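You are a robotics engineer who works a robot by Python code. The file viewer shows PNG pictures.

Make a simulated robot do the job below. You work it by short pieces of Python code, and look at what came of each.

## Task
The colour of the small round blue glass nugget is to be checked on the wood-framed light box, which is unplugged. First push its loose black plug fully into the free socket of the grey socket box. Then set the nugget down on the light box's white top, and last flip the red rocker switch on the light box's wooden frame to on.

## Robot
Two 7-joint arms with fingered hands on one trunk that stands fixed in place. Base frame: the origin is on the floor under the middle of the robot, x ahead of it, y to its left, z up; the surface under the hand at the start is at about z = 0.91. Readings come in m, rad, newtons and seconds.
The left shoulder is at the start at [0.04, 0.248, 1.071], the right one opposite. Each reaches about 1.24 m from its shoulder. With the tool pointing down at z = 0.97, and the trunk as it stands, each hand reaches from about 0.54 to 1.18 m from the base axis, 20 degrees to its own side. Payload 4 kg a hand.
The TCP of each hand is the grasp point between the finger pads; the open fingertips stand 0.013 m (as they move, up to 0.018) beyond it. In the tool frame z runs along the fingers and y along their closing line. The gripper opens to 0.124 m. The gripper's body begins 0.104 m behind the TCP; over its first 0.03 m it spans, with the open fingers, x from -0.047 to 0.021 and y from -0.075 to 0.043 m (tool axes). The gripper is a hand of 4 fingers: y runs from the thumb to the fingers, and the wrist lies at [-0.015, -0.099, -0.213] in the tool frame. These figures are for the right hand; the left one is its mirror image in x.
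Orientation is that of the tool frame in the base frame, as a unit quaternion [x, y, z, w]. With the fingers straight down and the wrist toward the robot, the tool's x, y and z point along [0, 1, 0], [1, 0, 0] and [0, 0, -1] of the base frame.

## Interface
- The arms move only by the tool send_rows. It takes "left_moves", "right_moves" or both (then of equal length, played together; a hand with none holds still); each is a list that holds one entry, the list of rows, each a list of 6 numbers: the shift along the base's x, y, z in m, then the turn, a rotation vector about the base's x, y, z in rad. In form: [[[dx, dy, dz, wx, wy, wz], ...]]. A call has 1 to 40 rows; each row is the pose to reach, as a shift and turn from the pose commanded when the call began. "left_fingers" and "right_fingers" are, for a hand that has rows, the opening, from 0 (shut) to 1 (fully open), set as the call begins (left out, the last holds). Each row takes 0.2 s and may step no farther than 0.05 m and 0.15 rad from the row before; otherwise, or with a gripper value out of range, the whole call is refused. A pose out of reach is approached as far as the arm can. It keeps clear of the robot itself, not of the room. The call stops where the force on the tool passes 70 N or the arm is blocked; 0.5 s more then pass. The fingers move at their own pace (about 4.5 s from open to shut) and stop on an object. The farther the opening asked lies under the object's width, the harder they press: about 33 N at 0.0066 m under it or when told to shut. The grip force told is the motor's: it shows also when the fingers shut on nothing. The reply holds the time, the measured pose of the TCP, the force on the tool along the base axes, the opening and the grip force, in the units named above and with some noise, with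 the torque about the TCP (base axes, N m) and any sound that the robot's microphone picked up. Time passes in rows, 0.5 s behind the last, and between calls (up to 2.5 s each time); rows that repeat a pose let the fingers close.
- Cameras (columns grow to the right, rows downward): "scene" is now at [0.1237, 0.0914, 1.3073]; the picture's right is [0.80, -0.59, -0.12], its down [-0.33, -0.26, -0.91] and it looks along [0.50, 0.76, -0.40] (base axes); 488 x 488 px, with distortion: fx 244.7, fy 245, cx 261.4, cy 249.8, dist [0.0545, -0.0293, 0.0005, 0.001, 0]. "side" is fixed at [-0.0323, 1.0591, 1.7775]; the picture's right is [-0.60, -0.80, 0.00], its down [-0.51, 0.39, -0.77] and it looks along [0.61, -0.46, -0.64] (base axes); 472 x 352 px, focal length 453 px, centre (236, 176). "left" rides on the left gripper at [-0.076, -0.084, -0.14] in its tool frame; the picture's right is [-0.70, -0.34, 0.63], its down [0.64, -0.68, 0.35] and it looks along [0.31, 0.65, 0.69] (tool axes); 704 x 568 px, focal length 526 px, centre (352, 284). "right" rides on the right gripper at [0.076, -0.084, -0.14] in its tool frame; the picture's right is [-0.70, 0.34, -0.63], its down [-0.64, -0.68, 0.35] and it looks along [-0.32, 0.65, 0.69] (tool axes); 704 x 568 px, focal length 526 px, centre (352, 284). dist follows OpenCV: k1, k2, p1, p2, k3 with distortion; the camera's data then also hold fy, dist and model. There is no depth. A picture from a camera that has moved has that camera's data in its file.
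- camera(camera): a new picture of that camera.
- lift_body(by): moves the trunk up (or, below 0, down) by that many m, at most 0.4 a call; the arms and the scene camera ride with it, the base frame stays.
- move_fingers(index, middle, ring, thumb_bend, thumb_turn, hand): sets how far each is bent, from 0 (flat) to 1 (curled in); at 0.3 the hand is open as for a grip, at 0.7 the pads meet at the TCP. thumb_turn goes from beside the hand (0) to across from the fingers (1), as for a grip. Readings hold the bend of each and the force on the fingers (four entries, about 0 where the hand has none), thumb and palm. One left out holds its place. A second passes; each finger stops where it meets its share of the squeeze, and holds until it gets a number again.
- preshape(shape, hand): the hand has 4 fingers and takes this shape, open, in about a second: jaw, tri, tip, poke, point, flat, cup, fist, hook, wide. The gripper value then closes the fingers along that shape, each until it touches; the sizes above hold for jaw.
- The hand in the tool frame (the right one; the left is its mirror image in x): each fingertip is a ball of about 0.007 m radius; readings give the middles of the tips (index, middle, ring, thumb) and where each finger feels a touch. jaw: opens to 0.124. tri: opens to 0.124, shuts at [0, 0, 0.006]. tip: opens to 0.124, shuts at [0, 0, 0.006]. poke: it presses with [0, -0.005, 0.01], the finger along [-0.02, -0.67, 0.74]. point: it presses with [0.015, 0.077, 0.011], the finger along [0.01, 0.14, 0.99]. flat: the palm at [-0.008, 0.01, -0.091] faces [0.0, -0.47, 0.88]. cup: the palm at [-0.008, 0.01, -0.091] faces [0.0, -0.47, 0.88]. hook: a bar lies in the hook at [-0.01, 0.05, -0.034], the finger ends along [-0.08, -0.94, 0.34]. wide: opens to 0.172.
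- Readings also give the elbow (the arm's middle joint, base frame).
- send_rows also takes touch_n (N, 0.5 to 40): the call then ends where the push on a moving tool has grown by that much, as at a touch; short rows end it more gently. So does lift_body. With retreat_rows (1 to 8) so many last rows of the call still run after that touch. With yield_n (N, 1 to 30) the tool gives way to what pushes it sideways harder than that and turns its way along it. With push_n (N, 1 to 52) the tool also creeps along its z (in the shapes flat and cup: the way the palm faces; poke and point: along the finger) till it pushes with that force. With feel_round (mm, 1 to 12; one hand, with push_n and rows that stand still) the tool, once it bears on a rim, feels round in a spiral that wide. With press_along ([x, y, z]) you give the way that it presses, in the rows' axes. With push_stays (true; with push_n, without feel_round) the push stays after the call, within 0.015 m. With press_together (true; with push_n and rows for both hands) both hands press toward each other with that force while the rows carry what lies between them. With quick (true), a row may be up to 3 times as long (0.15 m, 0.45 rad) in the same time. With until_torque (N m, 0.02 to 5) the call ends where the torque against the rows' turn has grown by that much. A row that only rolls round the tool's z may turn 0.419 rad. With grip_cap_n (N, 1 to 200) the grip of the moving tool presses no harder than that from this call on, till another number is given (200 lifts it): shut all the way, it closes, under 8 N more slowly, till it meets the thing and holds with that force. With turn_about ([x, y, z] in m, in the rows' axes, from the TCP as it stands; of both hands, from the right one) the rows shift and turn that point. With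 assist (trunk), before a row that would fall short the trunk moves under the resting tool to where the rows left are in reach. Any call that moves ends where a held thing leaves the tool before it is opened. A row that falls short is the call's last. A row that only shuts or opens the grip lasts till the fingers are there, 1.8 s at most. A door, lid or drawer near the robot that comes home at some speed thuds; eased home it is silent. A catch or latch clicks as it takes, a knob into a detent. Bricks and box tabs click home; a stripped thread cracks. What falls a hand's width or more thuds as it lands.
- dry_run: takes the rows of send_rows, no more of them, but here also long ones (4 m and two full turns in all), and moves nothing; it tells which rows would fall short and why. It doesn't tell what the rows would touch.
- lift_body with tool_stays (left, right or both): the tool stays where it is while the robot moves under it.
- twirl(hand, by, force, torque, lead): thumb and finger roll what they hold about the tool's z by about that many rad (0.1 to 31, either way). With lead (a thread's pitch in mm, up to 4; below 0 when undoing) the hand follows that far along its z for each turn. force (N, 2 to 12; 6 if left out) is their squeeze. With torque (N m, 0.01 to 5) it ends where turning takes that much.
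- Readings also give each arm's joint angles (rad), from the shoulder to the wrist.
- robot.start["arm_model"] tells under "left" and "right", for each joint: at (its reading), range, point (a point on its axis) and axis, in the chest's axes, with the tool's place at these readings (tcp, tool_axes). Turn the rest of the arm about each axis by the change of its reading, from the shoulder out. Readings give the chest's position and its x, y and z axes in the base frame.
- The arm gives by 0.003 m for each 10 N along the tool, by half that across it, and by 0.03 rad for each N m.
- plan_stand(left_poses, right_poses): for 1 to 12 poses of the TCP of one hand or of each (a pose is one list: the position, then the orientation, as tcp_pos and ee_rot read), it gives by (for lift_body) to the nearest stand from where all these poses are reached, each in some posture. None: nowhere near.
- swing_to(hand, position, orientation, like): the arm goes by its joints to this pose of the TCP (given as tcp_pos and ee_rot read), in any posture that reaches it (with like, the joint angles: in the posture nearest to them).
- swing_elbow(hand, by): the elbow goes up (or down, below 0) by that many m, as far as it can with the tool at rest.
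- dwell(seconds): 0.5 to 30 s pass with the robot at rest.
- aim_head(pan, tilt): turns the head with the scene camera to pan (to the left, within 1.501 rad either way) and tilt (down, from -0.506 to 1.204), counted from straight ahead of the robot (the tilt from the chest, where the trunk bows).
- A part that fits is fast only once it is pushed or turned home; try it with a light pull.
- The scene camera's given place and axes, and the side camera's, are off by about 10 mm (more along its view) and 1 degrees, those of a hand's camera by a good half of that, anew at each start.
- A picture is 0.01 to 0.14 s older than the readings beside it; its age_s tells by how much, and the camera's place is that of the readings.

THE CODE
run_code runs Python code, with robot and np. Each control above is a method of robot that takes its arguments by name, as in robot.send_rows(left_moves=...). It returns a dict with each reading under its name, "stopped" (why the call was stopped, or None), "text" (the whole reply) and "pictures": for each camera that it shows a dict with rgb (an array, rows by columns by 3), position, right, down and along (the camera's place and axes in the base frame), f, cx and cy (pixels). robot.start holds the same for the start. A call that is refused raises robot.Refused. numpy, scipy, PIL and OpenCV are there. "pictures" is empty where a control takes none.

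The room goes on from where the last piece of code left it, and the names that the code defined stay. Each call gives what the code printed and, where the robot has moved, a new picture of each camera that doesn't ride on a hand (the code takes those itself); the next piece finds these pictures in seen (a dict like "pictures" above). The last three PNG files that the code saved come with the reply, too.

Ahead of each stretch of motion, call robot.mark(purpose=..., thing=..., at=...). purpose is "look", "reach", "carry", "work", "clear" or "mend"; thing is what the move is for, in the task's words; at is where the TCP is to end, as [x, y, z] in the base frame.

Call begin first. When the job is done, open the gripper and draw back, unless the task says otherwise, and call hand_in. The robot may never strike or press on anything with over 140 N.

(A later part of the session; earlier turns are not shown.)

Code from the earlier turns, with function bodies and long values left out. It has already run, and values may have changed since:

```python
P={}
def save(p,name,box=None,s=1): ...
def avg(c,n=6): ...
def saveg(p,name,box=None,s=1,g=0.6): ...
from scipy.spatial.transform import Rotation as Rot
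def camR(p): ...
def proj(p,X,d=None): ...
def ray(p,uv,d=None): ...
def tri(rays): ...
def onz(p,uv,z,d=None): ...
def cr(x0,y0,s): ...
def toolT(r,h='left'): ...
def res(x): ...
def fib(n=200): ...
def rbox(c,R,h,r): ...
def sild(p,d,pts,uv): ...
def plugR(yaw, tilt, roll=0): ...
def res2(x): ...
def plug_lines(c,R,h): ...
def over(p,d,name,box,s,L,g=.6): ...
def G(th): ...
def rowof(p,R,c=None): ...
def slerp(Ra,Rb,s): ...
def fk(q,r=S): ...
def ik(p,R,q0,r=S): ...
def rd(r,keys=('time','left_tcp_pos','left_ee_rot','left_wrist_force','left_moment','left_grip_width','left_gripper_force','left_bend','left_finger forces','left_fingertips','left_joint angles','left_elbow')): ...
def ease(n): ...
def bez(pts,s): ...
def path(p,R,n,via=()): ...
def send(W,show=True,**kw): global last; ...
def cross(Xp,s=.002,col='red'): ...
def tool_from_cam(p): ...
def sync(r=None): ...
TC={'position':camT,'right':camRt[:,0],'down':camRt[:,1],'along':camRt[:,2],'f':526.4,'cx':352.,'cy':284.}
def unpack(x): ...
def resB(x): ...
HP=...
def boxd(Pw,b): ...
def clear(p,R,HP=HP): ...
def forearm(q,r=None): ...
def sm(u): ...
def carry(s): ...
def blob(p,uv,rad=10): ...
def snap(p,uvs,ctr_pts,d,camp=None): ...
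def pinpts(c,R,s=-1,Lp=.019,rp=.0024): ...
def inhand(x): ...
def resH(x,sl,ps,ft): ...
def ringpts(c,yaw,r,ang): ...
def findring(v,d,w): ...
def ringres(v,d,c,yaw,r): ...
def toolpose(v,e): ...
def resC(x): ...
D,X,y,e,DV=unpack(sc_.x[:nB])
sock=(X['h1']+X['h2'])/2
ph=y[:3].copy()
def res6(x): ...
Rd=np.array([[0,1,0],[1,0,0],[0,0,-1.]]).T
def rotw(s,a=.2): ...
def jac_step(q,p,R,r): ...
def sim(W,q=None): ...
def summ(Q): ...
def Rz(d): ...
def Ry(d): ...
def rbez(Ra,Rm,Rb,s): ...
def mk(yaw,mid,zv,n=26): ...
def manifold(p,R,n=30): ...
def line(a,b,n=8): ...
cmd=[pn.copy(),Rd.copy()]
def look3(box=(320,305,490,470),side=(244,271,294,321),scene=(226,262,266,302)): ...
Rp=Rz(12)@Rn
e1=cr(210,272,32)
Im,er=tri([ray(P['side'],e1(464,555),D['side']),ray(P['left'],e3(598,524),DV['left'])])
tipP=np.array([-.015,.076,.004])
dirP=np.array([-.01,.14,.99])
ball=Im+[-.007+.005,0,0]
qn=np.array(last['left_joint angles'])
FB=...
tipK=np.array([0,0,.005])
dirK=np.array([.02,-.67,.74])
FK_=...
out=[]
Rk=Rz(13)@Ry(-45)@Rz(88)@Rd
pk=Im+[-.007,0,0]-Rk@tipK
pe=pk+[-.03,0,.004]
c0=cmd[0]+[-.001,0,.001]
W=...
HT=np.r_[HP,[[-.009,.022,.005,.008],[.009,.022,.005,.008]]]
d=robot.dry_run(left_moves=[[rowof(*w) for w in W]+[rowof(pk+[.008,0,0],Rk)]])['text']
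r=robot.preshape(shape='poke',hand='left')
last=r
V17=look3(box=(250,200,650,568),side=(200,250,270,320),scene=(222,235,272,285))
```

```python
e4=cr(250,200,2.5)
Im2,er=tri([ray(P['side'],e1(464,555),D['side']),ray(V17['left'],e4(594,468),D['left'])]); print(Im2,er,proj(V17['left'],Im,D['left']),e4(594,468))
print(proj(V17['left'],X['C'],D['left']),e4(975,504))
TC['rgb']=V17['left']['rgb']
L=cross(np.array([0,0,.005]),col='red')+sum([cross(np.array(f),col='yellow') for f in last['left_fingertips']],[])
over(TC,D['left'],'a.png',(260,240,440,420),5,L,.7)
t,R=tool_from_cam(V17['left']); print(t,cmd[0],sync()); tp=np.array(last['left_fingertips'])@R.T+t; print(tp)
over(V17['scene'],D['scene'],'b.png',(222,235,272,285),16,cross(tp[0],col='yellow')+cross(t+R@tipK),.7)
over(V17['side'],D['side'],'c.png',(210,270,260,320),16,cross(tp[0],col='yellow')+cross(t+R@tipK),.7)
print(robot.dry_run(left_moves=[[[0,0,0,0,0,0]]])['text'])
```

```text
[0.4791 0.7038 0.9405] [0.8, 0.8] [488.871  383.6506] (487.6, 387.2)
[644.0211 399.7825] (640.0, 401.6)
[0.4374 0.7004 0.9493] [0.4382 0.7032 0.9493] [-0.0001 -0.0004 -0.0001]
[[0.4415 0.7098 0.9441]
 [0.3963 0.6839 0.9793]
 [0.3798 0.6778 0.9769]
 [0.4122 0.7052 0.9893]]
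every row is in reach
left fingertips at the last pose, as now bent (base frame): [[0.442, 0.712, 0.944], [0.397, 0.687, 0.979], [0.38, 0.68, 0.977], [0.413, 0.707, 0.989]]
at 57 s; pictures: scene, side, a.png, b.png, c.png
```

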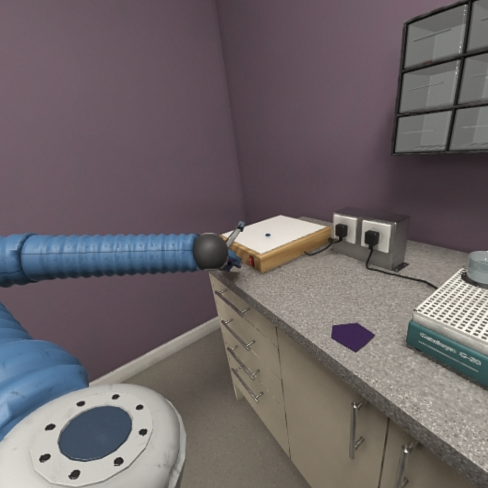

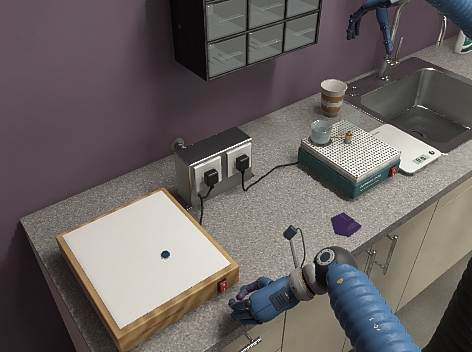

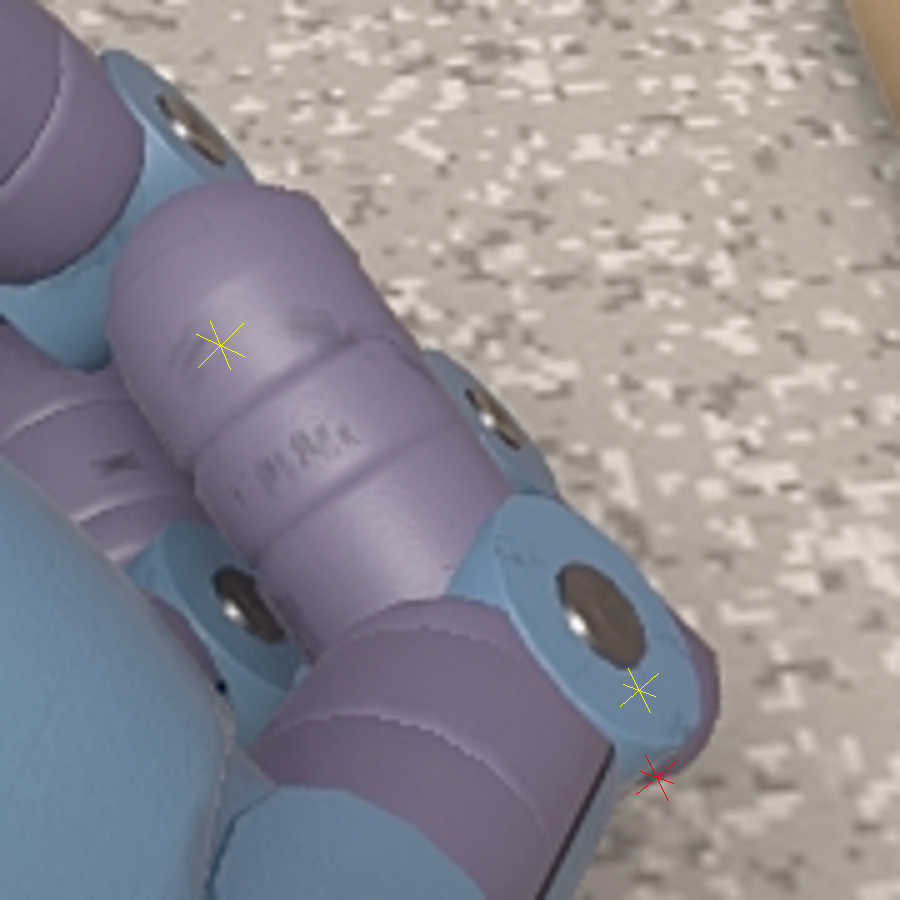

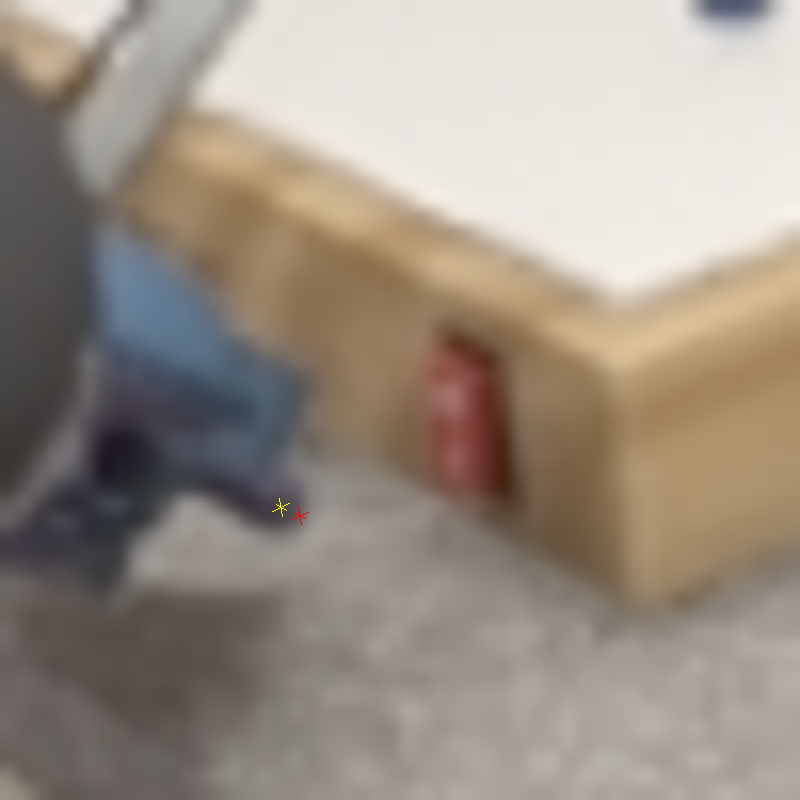

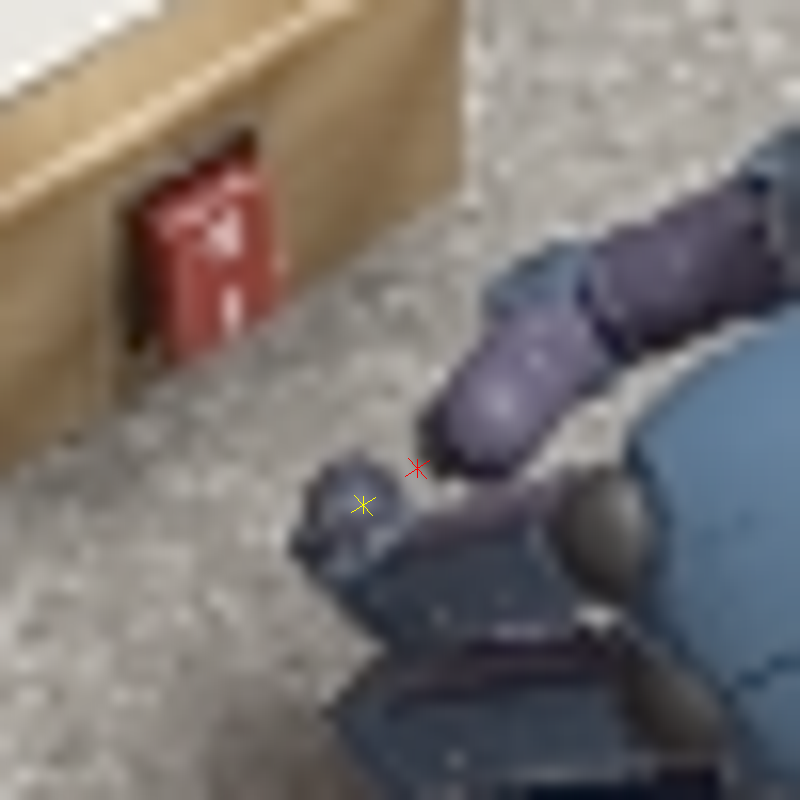

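```python
c0=cmd[0].copy(); pt=c0+[.030,-.0075,-.003]
robot.mark(purpose='work',thing='red rocker switch',at=[float(v) for v in pt+[.004,0,0]])
W=[(c0+[.005,-.003,-.001],Rk),(c0+[.010,-.0055,-.002],Rk),(c0+[.015,-.007,-.0028],Rk)]+[(pt+[dx,0,0],Rk) for dx in [-.010,-.006,-.003,-.001,.001,.0025,.004,.0055,.007,.0085]]
r=send(W,touch_n=7)
cmd[1]=Rk.copy(); print(sync(),cmd[0],pt)
V18=look3(box=(250,200,650,568),side=(200,250,270,320),scene=(222,235,272,285))
```

```text
time: 60.0
left_tcp_pos: [0.469, 0.6961, 0.9465]
left_ee_rot: [-0.089, 0.92, 0.049, 0.378]
left_wrist_force: [-2.8, 0.0, -0.4]
left_moment: [0.03, 0.02, 0.02]
left_grip_width: 0.0
left_gripper_force: 0.0
left_shape: poke
left_bend: [0.71, 0.93, 0.95, 0.4, 1.0]
left_finger forces: [3.1, 0.1, 0.0, 0.0, 0.1, 0.0]
left_fingertips: [[-0.0005, -0.0003, 0.0053], [0.008, -0.0081, -0.0567], [0.0242, -0.0094, -0.0679], [-0.0075, 0.0046, -0.0472]]
left_touch: [[-0.0024, 0.0001, 0.0136], -, -, -]
left_joint angles: [1.279, 1.979, -1.203, 2.416, 0.656, -1.422, 2.66]
left_elbow: [-0.1133, 0.7401, 1.1556]
left joints allow a turn about the tool's z of: [6.283, -0.524]
chest position: [0.0031, 0.0036, 1.0752]
heard: click
stopped in row 11 (left hand): the force on the tool changed by as much as was asked; the commanded pose now lies on the row's line, as far along as the tool got
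stopped stopped in row 11 (left hand): the force on the tool changed by as much as was asked; the commanded pose now lies on the row's line, as far along as the tool got err mm [-7.5173  0.748   0.3133] deg [-0.1362  0.1526  0.0104]
[ 0.0012 -0.0002 -0.0003] [0.4702 0.6959 0.9462] [0.468  0.6954 0.9462]
at 60 s; pictures: scene, side, a.png, b.png, c.png
```

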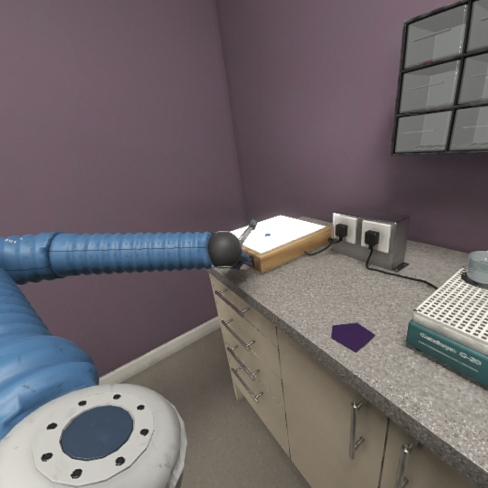

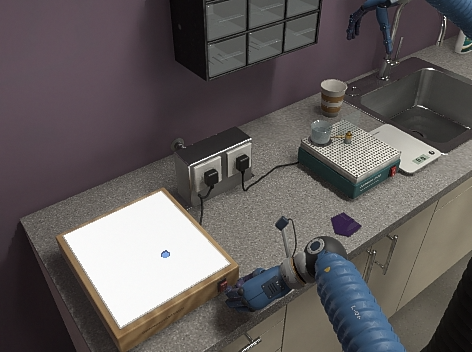

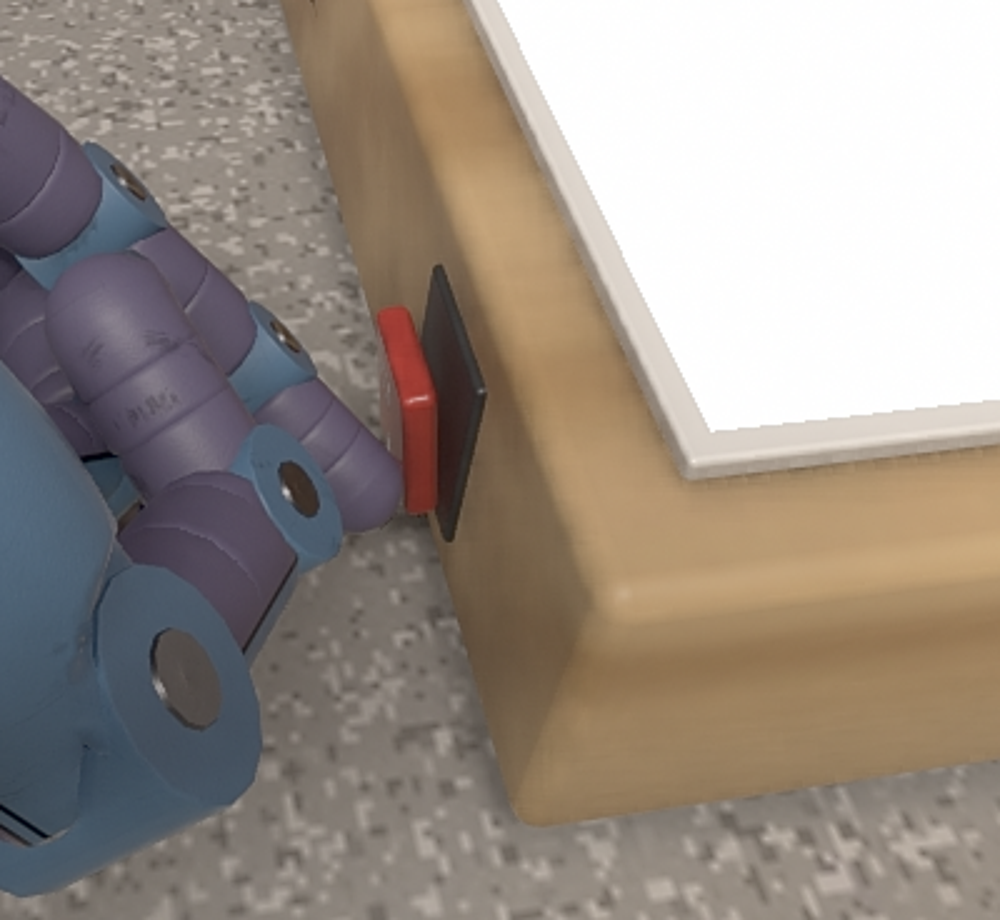

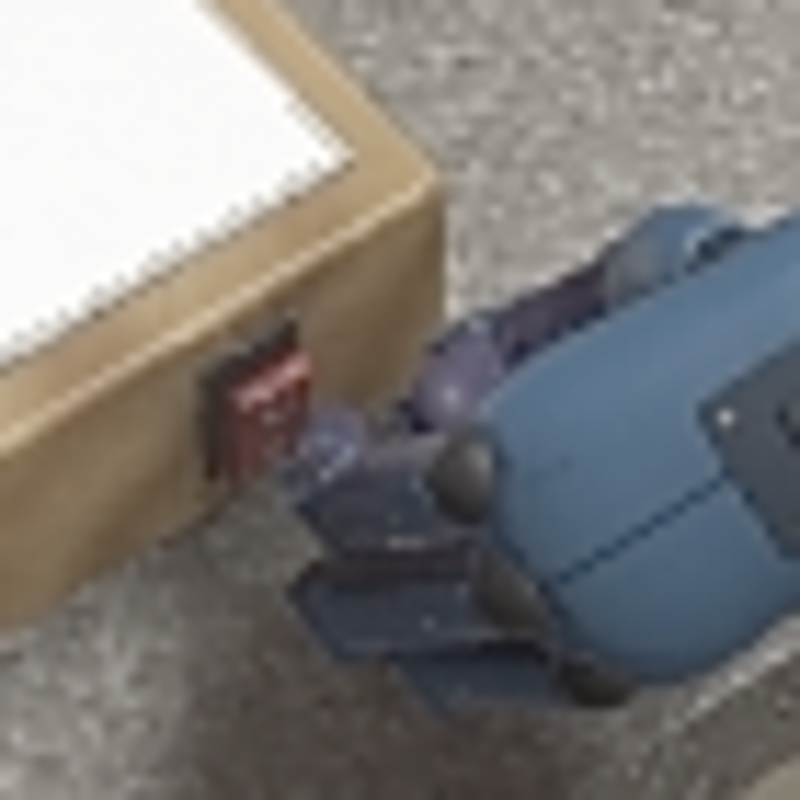

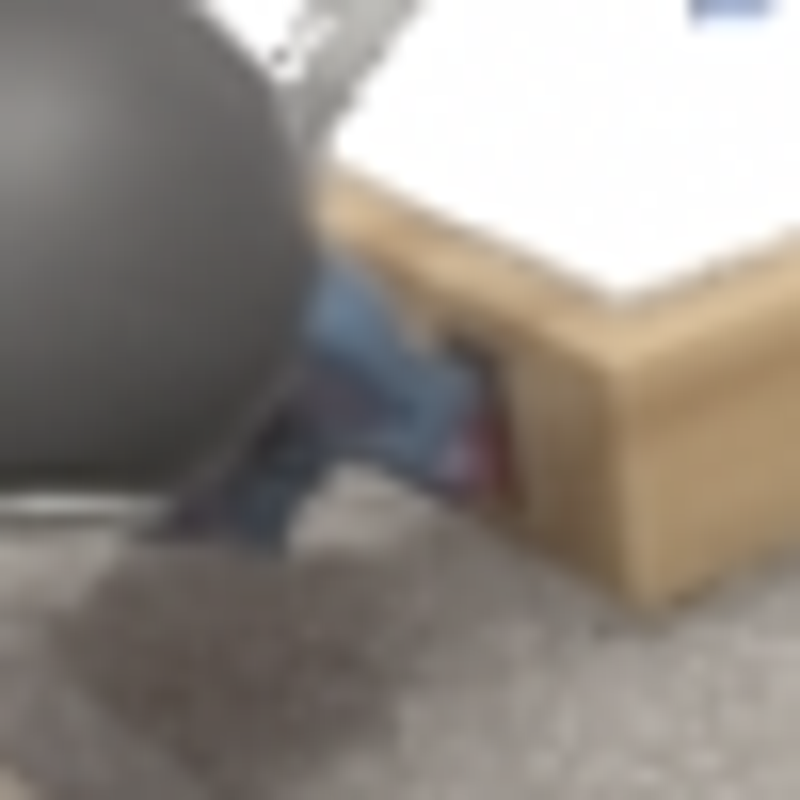

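```python
c0=cmd[0].copy(); pf=np.array([.41,.715,1.11]); Rf=slerp(Rk,Rd,.25)
W=[(bez([c0,c0+[-.055,.005,.003],pf],s),slerp(Rk,Rf,rotw(s,.3))) for s in ease(11)]
d=robot.dry_run(left_moves=[[rowof(*w) for w in W]])['text']; print(d,summ(sim(W))); assert d.startswith('every row')
robot.mark(purpose='clear',thing='red rocker switch',at=[float(v) for v in pf])
r=send(W)
r=robot.preshape(shape='jaw',hand='left'); last=r; print(r['left_grip_width'],r['stopped'])
VE={c:avg(c,6) for c in ['side','scene','left']}
saveg(VE['side'],'a.png',(40,110,320,352),4,.8)
L=plug_lines(sock-[ph[0],0,0],np.eye(3),ph)[:12]+plug_lines(y[10:13],np.eye(3),ph)[:12]
over(VE['side'],D['side'],'b.png',(190,140,260,205),15,L,.7)
saveg(VE['scene'],'c.png',(205,195,415,300),5.5,.8)
```

```text
every row is in reach
left fingertips at the last pose, as now bent (base frame): [[0.414, 0.715, 1.107], [0.369, 0.71, 1.151], [0.35, 0.712, 1.149], [0.389, 0.718, 1.153]] {'step': 0.12, 'tot': 2.43, 'q6': -1.08, 'lim': 0.08, 'ez': (1.16, 1.22), 'fa': 185, 'end': array([ 1.28,  2.25, -0.9 ,  2.31,  1.13, -1.08,  1.88]), 'elb': array([-0.23,  0.67,  1.22])}
time: 62.9
left_tcp_pos: [0.4093, 0.7161, 1.1086]
left_ee_rot: [0.132, 0.943, 0.037, 0.304]
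left_wrist_force: [0.0, 0.2, 0.4]
left_moment: [-0.01, -0.03, -0.01]
left_grip_width: 0.0
left_gripper_force: 0.1
left_shape: poke
left_bend: [0.71, 0.93, 0.95, 0.4, 1.0]
left_finger forces: [0.0, 0.1, 0.0, 0.0, 0.0, 0.1]
left_fingertips: [[-0.0005, -0.0003, 0.0053], [0.008, -0.0081, -0.0567], [0.0242, -0.0094, -0.0679], [-0.0075, 0.0046, -0.0472]]
left_joint angles: [1.286, 2.257, -0.887, 2.316, 1.148, -1.086, 1.868]
left_elbow: [-0.2315, 0.6722, 1.2187]
left joints allow a turn about the tool's z of: [0.873, -2.094]
chest position: [0.003, 0.0036, 1.074]
stopped None err mm [-0.7  1.1 -1.4] deg [-0.3625  0.1299  0.009 ]
0.1159 None
at 64 s; pictures: scene, side, a.png, b.png, c.png
```

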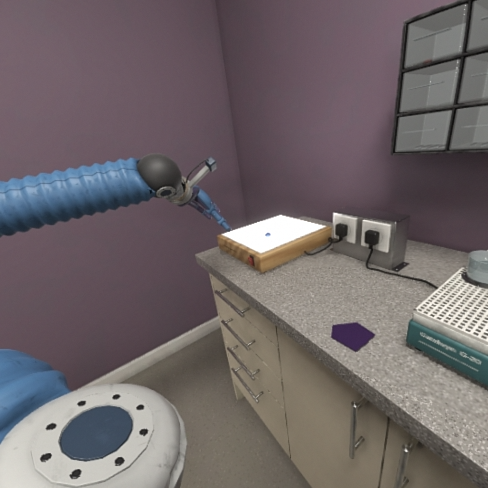

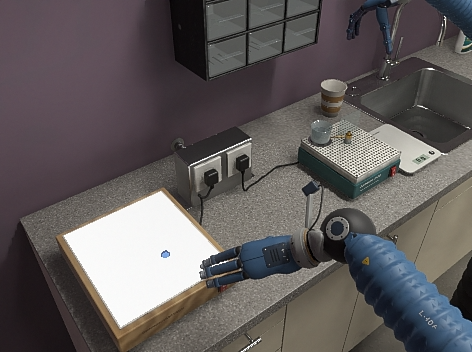

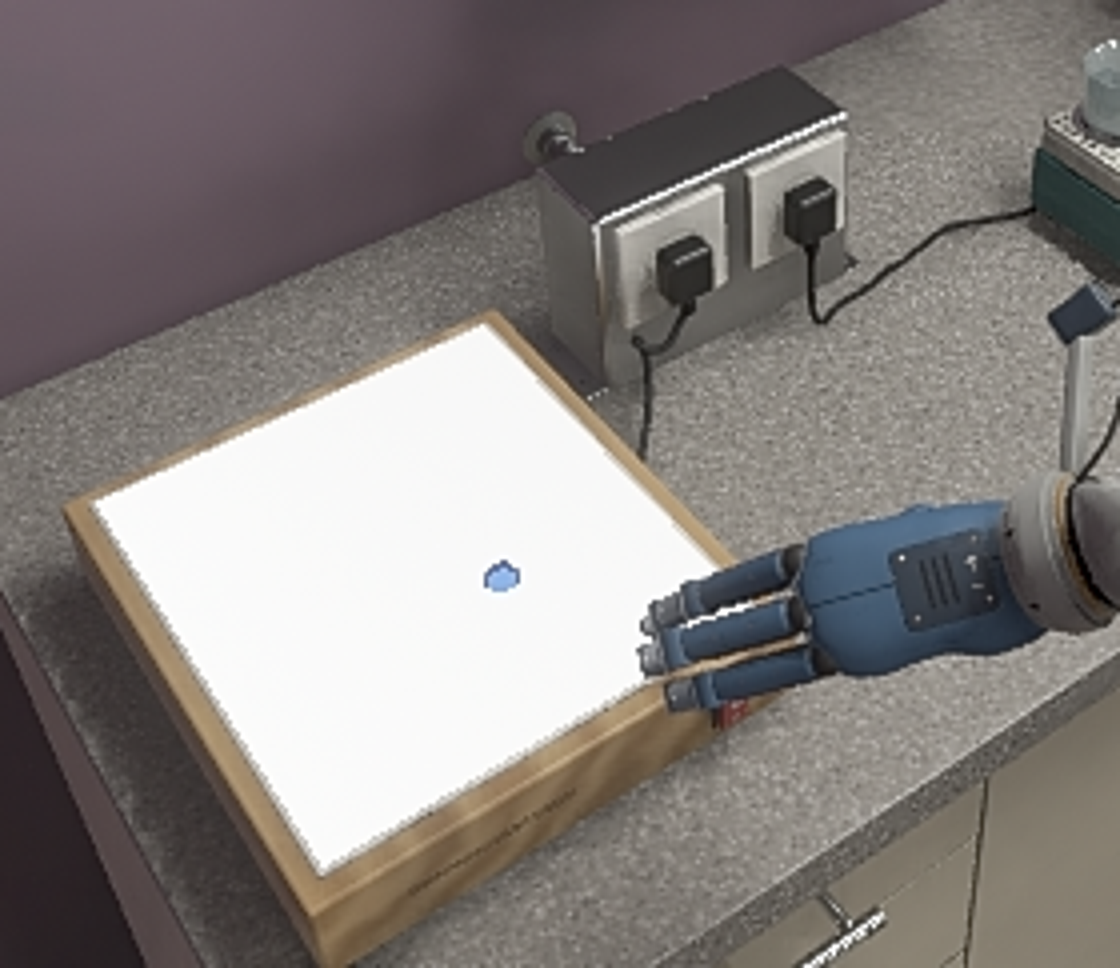

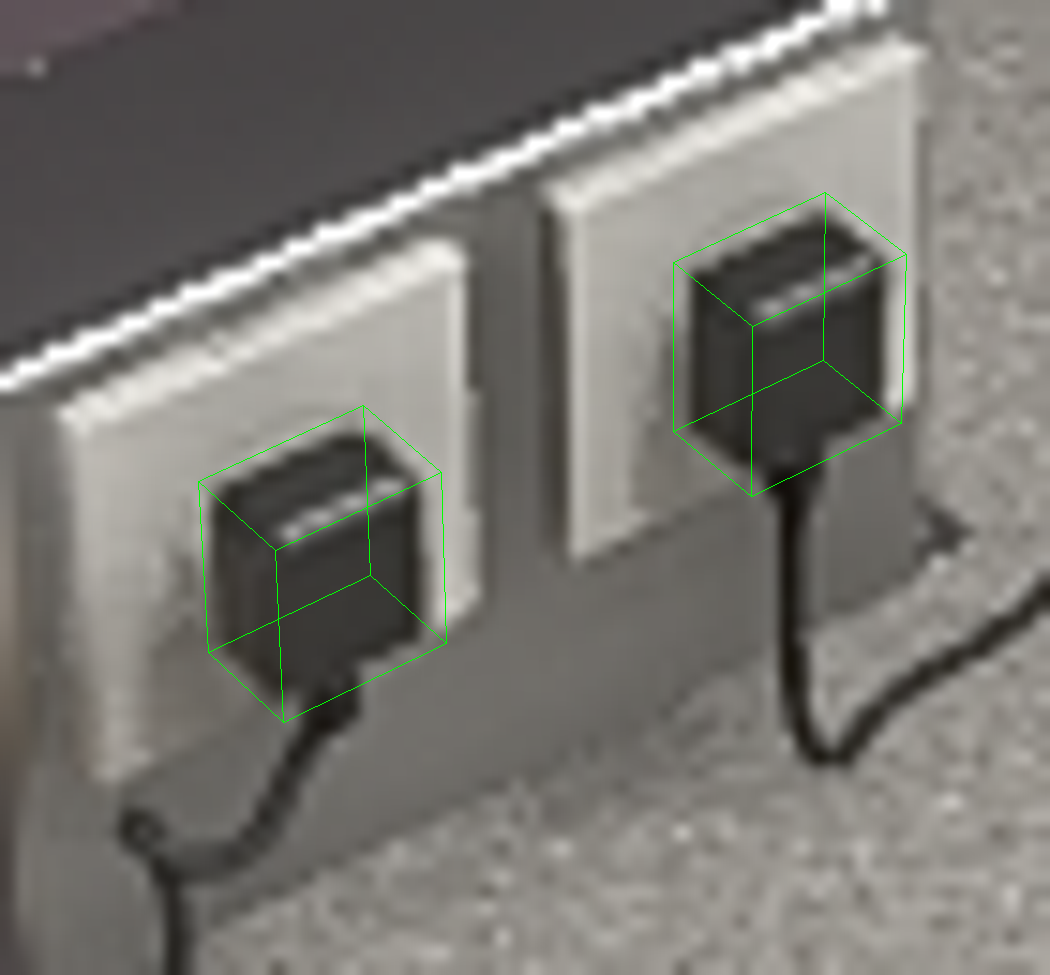

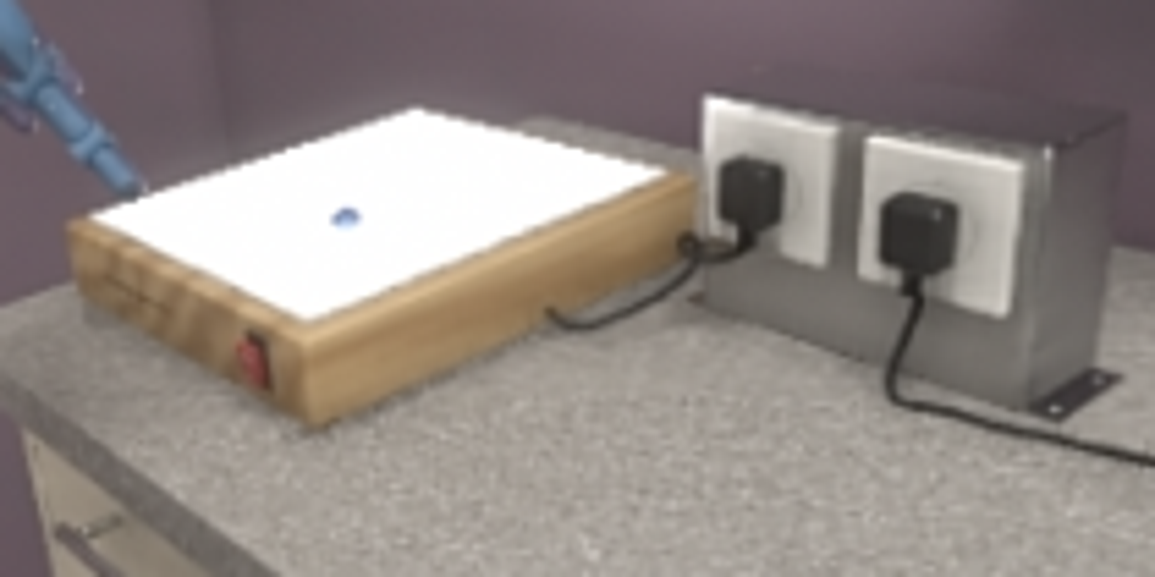

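Request:
hand_in()

```text
Handed in.
```

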